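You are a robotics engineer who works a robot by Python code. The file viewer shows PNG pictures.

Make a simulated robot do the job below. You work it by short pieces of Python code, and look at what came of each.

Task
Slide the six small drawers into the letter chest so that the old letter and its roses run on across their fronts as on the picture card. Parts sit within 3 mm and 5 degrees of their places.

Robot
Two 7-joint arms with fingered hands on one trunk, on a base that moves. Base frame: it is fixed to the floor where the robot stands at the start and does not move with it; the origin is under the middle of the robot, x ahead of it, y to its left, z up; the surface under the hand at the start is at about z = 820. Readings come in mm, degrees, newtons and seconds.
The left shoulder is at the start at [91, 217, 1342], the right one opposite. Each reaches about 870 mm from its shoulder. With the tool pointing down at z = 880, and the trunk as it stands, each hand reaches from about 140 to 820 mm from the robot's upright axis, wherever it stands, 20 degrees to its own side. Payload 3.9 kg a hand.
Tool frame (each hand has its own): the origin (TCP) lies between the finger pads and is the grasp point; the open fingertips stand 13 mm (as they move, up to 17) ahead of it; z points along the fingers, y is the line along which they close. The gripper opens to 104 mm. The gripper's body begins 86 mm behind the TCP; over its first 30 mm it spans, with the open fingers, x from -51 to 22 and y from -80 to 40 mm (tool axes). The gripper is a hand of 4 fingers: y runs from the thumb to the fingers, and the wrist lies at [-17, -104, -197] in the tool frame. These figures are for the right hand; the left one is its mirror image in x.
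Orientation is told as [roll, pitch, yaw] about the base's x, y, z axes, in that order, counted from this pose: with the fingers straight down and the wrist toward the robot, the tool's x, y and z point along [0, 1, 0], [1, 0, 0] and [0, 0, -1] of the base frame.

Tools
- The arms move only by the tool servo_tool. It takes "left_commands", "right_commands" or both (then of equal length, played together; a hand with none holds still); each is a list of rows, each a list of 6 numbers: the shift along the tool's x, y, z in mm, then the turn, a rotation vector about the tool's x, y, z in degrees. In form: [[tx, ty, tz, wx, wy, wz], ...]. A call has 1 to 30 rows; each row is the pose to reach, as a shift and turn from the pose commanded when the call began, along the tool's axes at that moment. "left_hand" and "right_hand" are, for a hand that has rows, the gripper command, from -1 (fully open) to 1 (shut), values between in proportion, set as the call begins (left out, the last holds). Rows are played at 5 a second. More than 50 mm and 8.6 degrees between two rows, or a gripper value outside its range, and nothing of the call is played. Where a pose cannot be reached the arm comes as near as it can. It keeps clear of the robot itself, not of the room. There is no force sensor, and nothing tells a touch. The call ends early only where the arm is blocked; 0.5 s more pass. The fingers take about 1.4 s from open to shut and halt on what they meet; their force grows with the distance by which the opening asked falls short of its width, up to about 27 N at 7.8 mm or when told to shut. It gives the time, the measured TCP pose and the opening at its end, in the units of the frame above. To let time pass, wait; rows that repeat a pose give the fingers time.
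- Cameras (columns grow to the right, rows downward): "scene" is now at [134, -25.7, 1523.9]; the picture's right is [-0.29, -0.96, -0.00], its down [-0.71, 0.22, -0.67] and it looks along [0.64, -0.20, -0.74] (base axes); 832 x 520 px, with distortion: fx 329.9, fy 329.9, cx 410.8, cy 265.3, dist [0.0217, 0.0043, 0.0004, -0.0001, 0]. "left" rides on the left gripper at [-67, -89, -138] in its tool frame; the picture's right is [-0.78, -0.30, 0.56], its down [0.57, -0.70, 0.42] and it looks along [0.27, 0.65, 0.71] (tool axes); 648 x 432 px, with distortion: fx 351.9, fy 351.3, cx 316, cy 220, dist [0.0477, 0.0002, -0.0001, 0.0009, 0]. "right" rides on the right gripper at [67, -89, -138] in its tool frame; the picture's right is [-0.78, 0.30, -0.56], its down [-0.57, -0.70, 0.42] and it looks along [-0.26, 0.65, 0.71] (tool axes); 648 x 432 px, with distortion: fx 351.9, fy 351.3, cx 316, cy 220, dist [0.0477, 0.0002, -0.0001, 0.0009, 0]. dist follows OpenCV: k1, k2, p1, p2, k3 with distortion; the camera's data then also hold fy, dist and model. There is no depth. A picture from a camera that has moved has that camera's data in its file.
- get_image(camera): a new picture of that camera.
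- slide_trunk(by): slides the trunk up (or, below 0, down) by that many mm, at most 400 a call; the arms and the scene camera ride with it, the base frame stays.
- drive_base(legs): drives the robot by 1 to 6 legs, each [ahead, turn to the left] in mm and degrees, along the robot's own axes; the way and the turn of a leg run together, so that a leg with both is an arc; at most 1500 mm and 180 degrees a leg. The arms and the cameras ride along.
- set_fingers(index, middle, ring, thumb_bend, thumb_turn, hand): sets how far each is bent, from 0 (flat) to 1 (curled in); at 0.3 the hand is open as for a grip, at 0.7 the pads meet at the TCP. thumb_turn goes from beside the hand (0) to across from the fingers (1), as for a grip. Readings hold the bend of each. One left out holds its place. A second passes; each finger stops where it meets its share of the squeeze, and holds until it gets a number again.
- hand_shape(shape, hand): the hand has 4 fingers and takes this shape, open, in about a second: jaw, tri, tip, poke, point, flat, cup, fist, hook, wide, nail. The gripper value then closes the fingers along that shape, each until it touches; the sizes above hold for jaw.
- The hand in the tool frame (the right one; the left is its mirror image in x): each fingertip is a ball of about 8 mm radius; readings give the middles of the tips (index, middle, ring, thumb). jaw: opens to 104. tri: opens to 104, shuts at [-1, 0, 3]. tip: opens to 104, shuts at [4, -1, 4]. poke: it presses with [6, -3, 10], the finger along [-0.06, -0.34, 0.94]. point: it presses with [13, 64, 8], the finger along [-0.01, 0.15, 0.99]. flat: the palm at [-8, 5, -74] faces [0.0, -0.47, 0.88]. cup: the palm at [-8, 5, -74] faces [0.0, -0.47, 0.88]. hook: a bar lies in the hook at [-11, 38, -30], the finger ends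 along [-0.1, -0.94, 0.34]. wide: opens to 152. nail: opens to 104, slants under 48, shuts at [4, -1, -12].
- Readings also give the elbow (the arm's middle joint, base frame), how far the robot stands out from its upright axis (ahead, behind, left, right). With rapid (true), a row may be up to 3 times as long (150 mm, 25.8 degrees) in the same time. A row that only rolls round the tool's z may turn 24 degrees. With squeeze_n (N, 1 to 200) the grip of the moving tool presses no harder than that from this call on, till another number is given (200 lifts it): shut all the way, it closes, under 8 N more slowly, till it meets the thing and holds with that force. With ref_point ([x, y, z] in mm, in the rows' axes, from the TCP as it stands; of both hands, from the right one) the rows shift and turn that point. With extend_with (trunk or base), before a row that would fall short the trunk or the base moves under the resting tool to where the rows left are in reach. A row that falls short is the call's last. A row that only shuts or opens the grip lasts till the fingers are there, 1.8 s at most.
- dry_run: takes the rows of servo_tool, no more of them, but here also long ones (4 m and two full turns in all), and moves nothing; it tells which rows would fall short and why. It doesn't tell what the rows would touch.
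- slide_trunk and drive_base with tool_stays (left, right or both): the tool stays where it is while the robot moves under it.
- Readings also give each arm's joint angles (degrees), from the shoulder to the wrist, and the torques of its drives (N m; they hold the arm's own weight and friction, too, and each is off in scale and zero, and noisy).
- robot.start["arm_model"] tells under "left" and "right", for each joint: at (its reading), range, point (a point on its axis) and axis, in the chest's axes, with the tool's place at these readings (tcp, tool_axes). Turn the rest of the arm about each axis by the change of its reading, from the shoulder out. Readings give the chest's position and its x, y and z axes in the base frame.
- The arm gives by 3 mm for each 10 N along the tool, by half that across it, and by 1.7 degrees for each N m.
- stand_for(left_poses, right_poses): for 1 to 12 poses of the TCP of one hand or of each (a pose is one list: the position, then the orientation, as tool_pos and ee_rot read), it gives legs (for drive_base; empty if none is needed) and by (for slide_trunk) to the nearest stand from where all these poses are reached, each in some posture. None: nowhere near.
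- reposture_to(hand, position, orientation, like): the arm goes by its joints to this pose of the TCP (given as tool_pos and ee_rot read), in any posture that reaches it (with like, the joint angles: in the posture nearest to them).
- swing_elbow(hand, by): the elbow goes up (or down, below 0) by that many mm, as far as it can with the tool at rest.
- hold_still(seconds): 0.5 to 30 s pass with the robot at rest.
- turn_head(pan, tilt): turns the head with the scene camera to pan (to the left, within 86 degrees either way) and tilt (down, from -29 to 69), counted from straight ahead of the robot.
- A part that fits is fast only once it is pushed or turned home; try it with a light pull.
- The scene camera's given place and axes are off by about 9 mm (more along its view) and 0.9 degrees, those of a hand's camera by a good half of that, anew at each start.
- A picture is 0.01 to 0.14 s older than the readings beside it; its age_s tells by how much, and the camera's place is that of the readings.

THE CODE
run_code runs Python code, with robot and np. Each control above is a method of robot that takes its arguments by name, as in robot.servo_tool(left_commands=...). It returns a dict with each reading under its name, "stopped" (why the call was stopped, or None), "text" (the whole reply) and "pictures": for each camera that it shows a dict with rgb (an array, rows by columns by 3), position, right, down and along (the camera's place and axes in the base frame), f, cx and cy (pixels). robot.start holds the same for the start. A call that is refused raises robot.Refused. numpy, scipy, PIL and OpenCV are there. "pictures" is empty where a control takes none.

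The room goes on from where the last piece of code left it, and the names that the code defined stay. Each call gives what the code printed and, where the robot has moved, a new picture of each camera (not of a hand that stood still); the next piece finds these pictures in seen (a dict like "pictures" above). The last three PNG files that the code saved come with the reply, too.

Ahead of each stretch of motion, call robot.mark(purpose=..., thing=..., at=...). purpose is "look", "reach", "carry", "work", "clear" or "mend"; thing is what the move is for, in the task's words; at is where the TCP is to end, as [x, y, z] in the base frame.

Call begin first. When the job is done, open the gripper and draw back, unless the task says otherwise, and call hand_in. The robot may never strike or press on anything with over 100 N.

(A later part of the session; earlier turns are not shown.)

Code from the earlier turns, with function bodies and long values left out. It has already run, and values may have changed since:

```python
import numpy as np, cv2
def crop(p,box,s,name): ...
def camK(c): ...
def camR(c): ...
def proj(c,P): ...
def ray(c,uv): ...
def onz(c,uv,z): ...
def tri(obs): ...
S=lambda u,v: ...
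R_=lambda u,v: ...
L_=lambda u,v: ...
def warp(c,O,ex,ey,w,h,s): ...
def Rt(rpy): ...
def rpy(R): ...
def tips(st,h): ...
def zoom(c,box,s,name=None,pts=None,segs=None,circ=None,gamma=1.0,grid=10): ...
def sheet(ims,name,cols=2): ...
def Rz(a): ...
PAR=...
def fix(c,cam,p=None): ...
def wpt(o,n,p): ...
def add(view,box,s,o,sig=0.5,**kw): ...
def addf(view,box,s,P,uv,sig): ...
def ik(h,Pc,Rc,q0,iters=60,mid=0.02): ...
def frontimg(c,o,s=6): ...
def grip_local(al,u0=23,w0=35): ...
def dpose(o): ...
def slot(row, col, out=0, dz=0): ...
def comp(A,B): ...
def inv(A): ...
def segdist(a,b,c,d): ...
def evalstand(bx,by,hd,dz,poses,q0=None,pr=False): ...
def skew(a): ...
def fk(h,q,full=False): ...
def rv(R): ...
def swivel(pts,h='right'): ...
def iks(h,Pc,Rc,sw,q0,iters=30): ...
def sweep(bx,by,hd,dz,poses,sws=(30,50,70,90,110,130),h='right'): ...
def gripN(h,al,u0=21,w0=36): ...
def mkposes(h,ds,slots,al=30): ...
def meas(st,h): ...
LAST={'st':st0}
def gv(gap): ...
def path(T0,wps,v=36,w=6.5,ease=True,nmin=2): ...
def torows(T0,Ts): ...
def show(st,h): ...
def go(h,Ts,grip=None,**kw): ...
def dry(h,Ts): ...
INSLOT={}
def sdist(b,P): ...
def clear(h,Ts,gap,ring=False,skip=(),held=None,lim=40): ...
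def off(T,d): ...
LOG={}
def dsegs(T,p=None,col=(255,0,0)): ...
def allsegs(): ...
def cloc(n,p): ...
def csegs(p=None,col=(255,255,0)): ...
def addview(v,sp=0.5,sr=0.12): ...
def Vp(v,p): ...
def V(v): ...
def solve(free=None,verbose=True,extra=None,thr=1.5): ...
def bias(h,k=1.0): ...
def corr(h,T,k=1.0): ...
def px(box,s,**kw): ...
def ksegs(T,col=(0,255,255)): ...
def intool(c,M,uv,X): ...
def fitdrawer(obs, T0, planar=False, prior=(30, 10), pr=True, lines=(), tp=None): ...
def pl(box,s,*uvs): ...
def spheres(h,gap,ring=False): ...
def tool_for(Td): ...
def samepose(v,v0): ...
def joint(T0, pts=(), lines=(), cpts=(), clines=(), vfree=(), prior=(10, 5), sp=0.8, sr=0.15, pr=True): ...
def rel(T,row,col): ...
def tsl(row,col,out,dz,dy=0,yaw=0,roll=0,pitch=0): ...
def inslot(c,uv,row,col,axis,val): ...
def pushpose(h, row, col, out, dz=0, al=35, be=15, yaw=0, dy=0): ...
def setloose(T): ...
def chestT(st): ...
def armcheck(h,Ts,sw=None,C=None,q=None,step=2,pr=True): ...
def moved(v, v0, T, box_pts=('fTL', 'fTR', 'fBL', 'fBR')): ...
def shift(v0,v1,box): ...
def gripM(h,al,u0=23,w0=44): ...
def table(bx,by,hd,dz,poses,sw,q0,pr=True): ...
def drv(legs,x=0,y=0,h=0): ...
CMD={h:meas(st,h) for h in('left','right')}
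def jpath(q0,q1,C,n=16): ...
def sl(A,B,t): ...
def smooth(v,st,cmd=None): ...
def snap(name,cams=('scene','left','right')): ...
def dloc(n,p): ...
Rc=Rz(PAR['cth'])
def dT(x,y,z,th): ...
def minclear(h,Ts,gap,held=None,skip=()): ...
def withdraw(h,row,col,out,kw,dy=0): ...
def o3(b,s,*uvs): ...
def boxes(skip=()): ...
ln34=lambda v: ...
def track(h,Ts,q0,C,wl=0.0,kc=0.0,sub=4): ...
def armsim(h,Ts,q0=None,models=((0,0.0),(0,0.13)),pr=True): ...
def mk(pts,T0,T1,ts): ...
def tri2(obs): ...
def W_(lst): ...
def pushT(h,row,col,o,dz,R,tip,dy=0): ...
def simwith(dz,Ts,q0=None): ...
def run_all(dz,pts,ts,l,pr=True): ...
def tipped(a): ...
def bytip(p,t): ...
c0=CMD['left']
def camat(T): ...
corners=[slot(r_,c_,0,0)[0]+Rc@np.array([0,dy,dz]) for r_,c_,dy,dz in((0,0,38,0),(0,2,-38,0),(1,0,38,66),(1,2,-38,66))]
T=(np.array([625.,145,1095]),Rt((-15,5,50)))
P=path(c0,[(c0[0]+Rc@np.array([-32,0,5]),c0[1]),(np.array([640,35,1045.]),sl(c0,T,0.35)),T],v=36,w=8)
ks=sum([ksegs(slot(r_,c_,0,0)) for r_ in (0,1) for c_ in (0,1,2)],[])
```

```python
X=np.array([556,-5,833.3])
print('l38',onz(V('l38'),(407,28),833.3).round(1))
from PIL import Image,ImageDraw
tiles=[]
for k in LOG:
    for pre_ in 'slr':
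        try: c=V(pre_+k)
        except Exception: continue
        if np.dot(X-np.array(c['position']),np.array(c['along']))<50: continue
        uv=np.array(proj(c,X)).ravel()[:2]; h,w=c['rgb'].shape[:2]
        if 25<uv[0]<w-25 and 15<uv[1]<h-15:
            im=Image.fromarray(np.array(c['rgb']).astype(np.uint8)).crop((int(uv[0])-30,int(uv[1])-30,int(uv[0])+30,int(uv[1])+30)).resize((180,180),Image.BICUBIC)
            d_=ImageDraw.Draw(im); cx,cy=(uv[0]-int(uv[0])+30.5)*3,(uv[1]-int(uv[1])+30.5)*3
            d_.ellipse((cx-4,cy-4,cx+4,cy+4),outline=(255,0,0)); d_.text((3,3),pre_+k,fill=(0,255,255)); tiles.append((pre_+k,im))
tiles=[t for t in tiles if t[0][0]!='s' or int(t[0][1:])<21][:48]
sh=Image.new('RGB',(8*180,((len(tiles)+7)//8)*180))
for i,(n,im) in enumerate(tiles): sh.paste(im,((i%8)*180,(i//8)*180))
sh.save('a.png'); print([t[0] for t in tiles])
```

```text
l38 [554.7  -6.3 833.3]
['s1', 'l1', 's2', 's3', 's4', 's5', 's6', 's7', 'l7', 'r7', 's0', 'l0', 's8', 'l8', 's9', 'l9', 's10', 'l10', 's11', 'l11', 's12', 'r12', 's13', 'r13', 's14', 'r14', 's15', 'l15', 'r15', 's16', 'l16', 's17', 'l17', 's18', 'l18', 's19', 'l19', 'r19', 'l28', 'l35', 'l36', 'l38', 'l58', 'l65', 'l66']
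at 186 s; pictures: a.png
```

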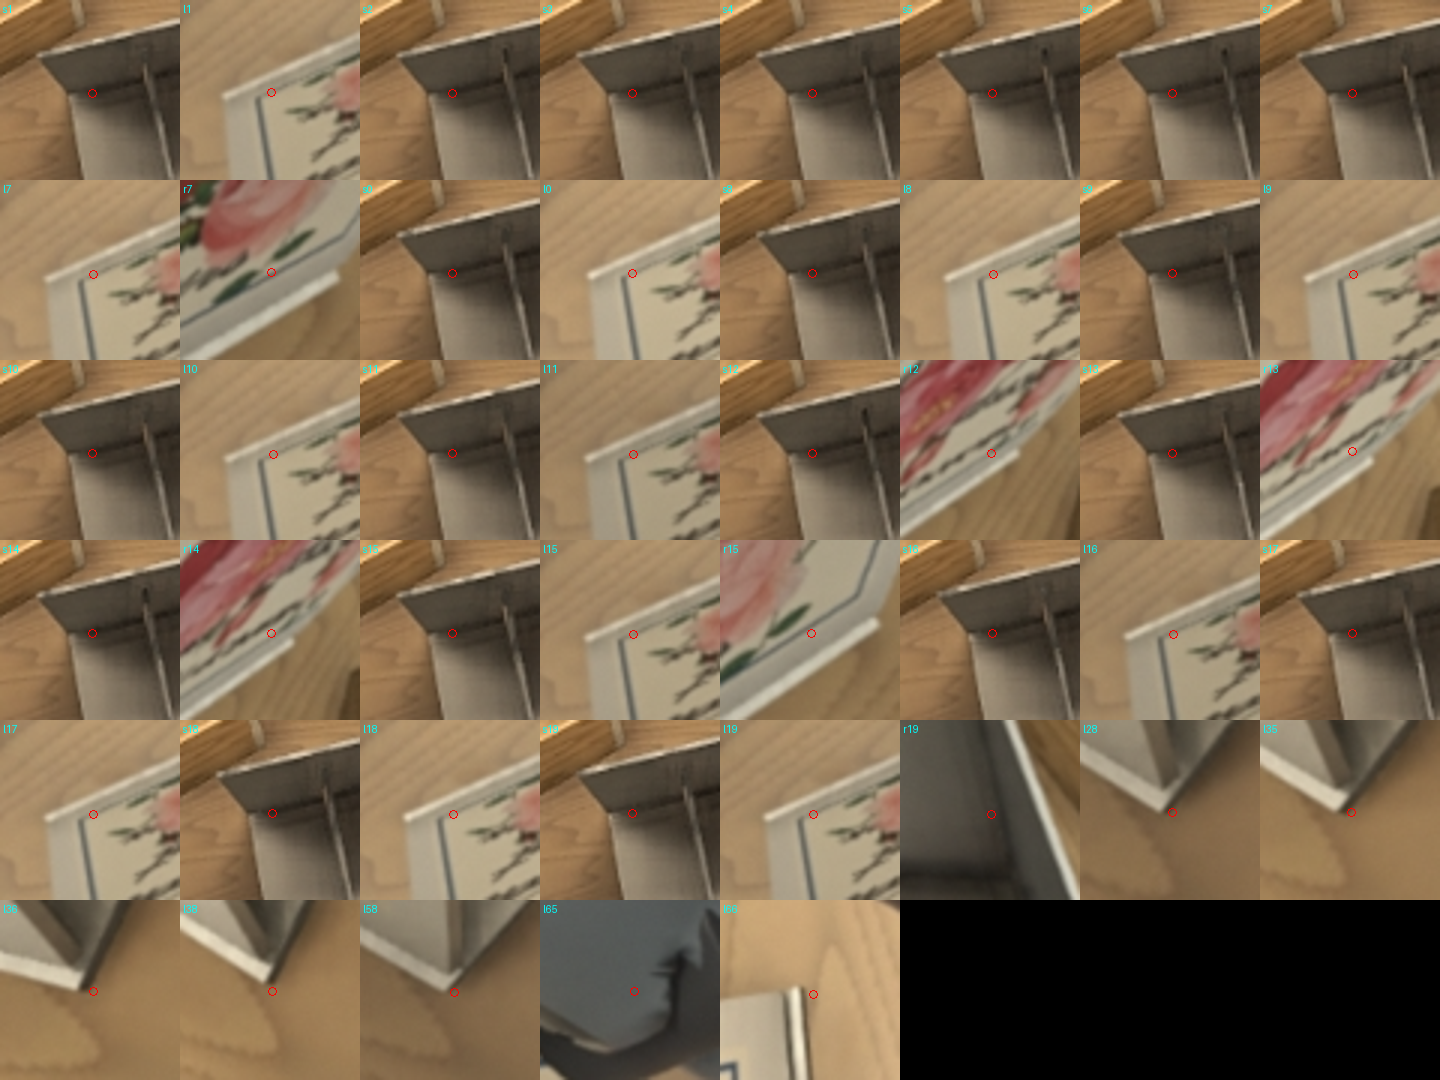

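```python
k0=np.array([PAR['kx'],PAR['ky'],833.3]); Rk=Rz(PAR['kth'])
cL=k0+Rk@np.array([0,PAR['kW']/2,0]); cR=k0+Rk@np.array([0,-PAR['kW']/2,0]); print('start corners',cL.round(1),cR.round(1))
print('l55 right corner',onz(V('l55'),(425,48),833.3).round(1))
def tilesfor(X,name,keys):
    tiles=[]
    for k in keys:
        for pre_ in 'lrs':
            try: c=V(pre_+k)
            except Exception: continue
            if np.dot(X-np.array(c['position']),np.array(c['along']))<50: continue
            uv=np.array(proj(c,X)).ravel()[:2]; h,w=c['rgb'].shape[:2]
            if 0<uv[0]<w and 0<uv[1]<h and not(pre_=='s' and k not in('0','19','20','21','22','23')):
                im=Image.fromarray(np.array(c['rgb']).astype(np.uint8)).crop((int(uv[0])-45,int(uv[1])-45,int(uv[0])+45,int(uv[1])+45)).resize((225,225),Image.BICUBIC)
                d_=ImageDraw.Draw(im); cx,cy=(uv[0]-int(uv[0])+45.5)*2.5,(uv[1]-int(uv[1])+45.5)*2.5
                d_.ellipse((cx-4,cy-4,cx+4,cy+4),outline=(255,0,0)); d_.text((3,3),pre_+k,fill=(0,255,255)); tiles.append(im)
    sh=Image.new('RGB',(6*225,max(1,(len(tiles)+5)//6)*225))
    for i,im in enumerate(tiles): sh.paste(im,((i%6)*225,(i//6)*225))
    sh.save(name)
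keys=['0']+[str(i) for i in range(18,68)]
tilesfor(cL,'a.png',keys); tilesfor(cR,'b.png',keys)
```

```text
start corners [562.8  11.7 833.3] [ 554.8 -286.9  833.3]
l55 right corner [ 550.6 -305.4  833.3]
at 186 s; pictures: a.png, b.png
```

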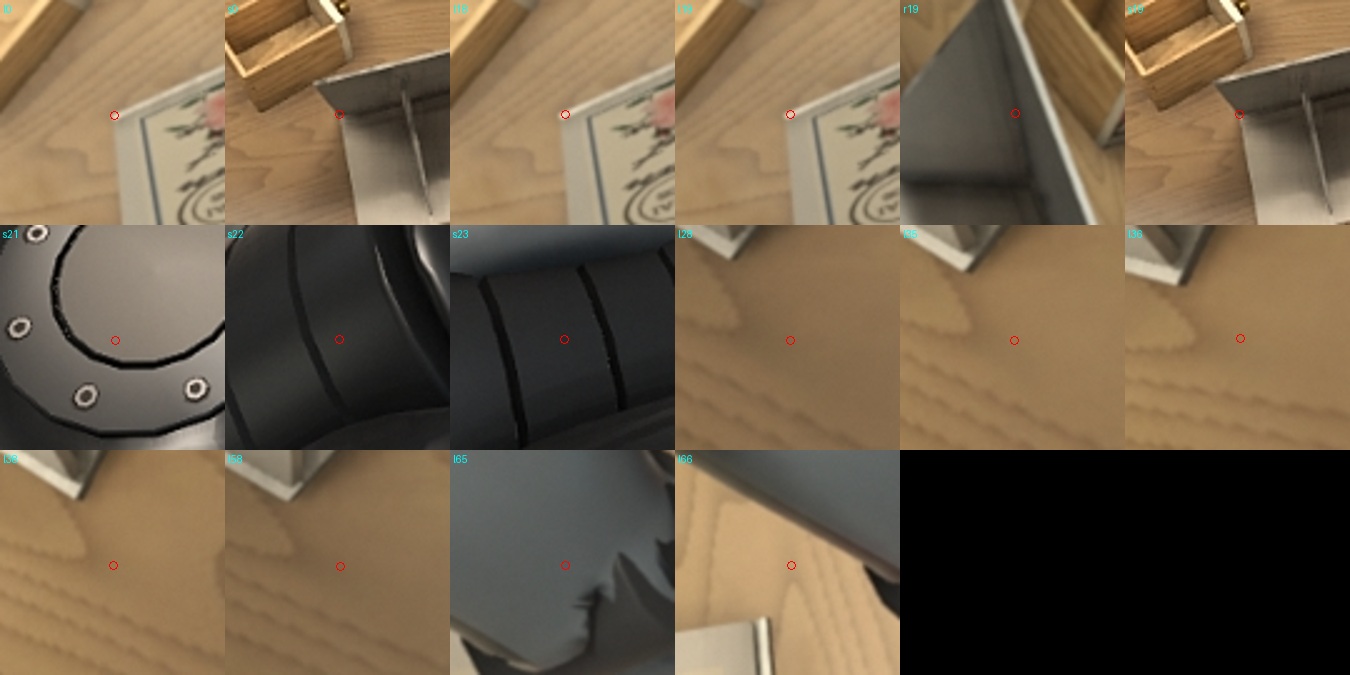

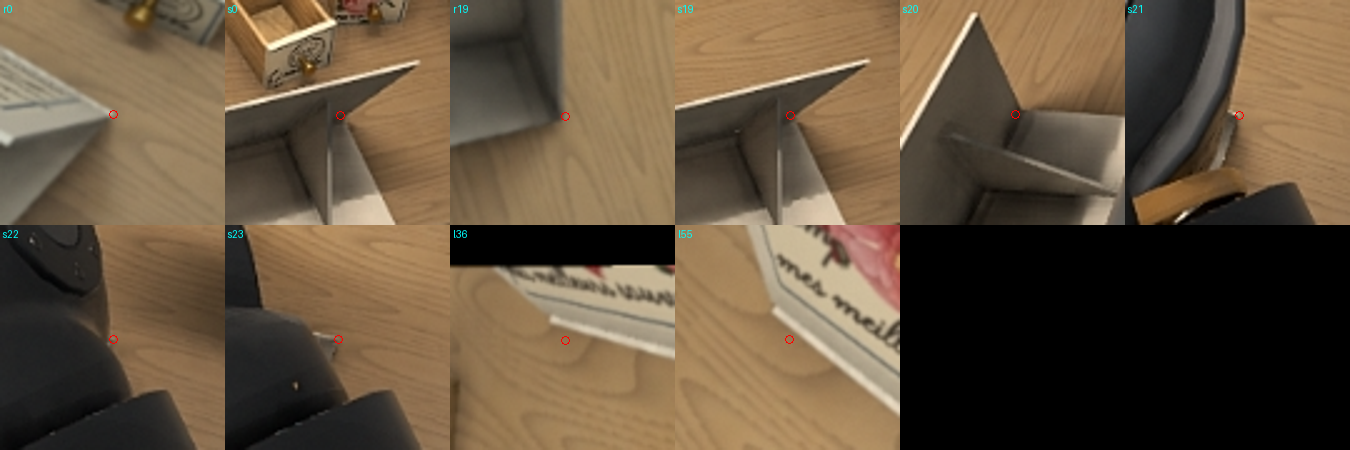

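Request:
hand_in()

```text
Handed in.
```

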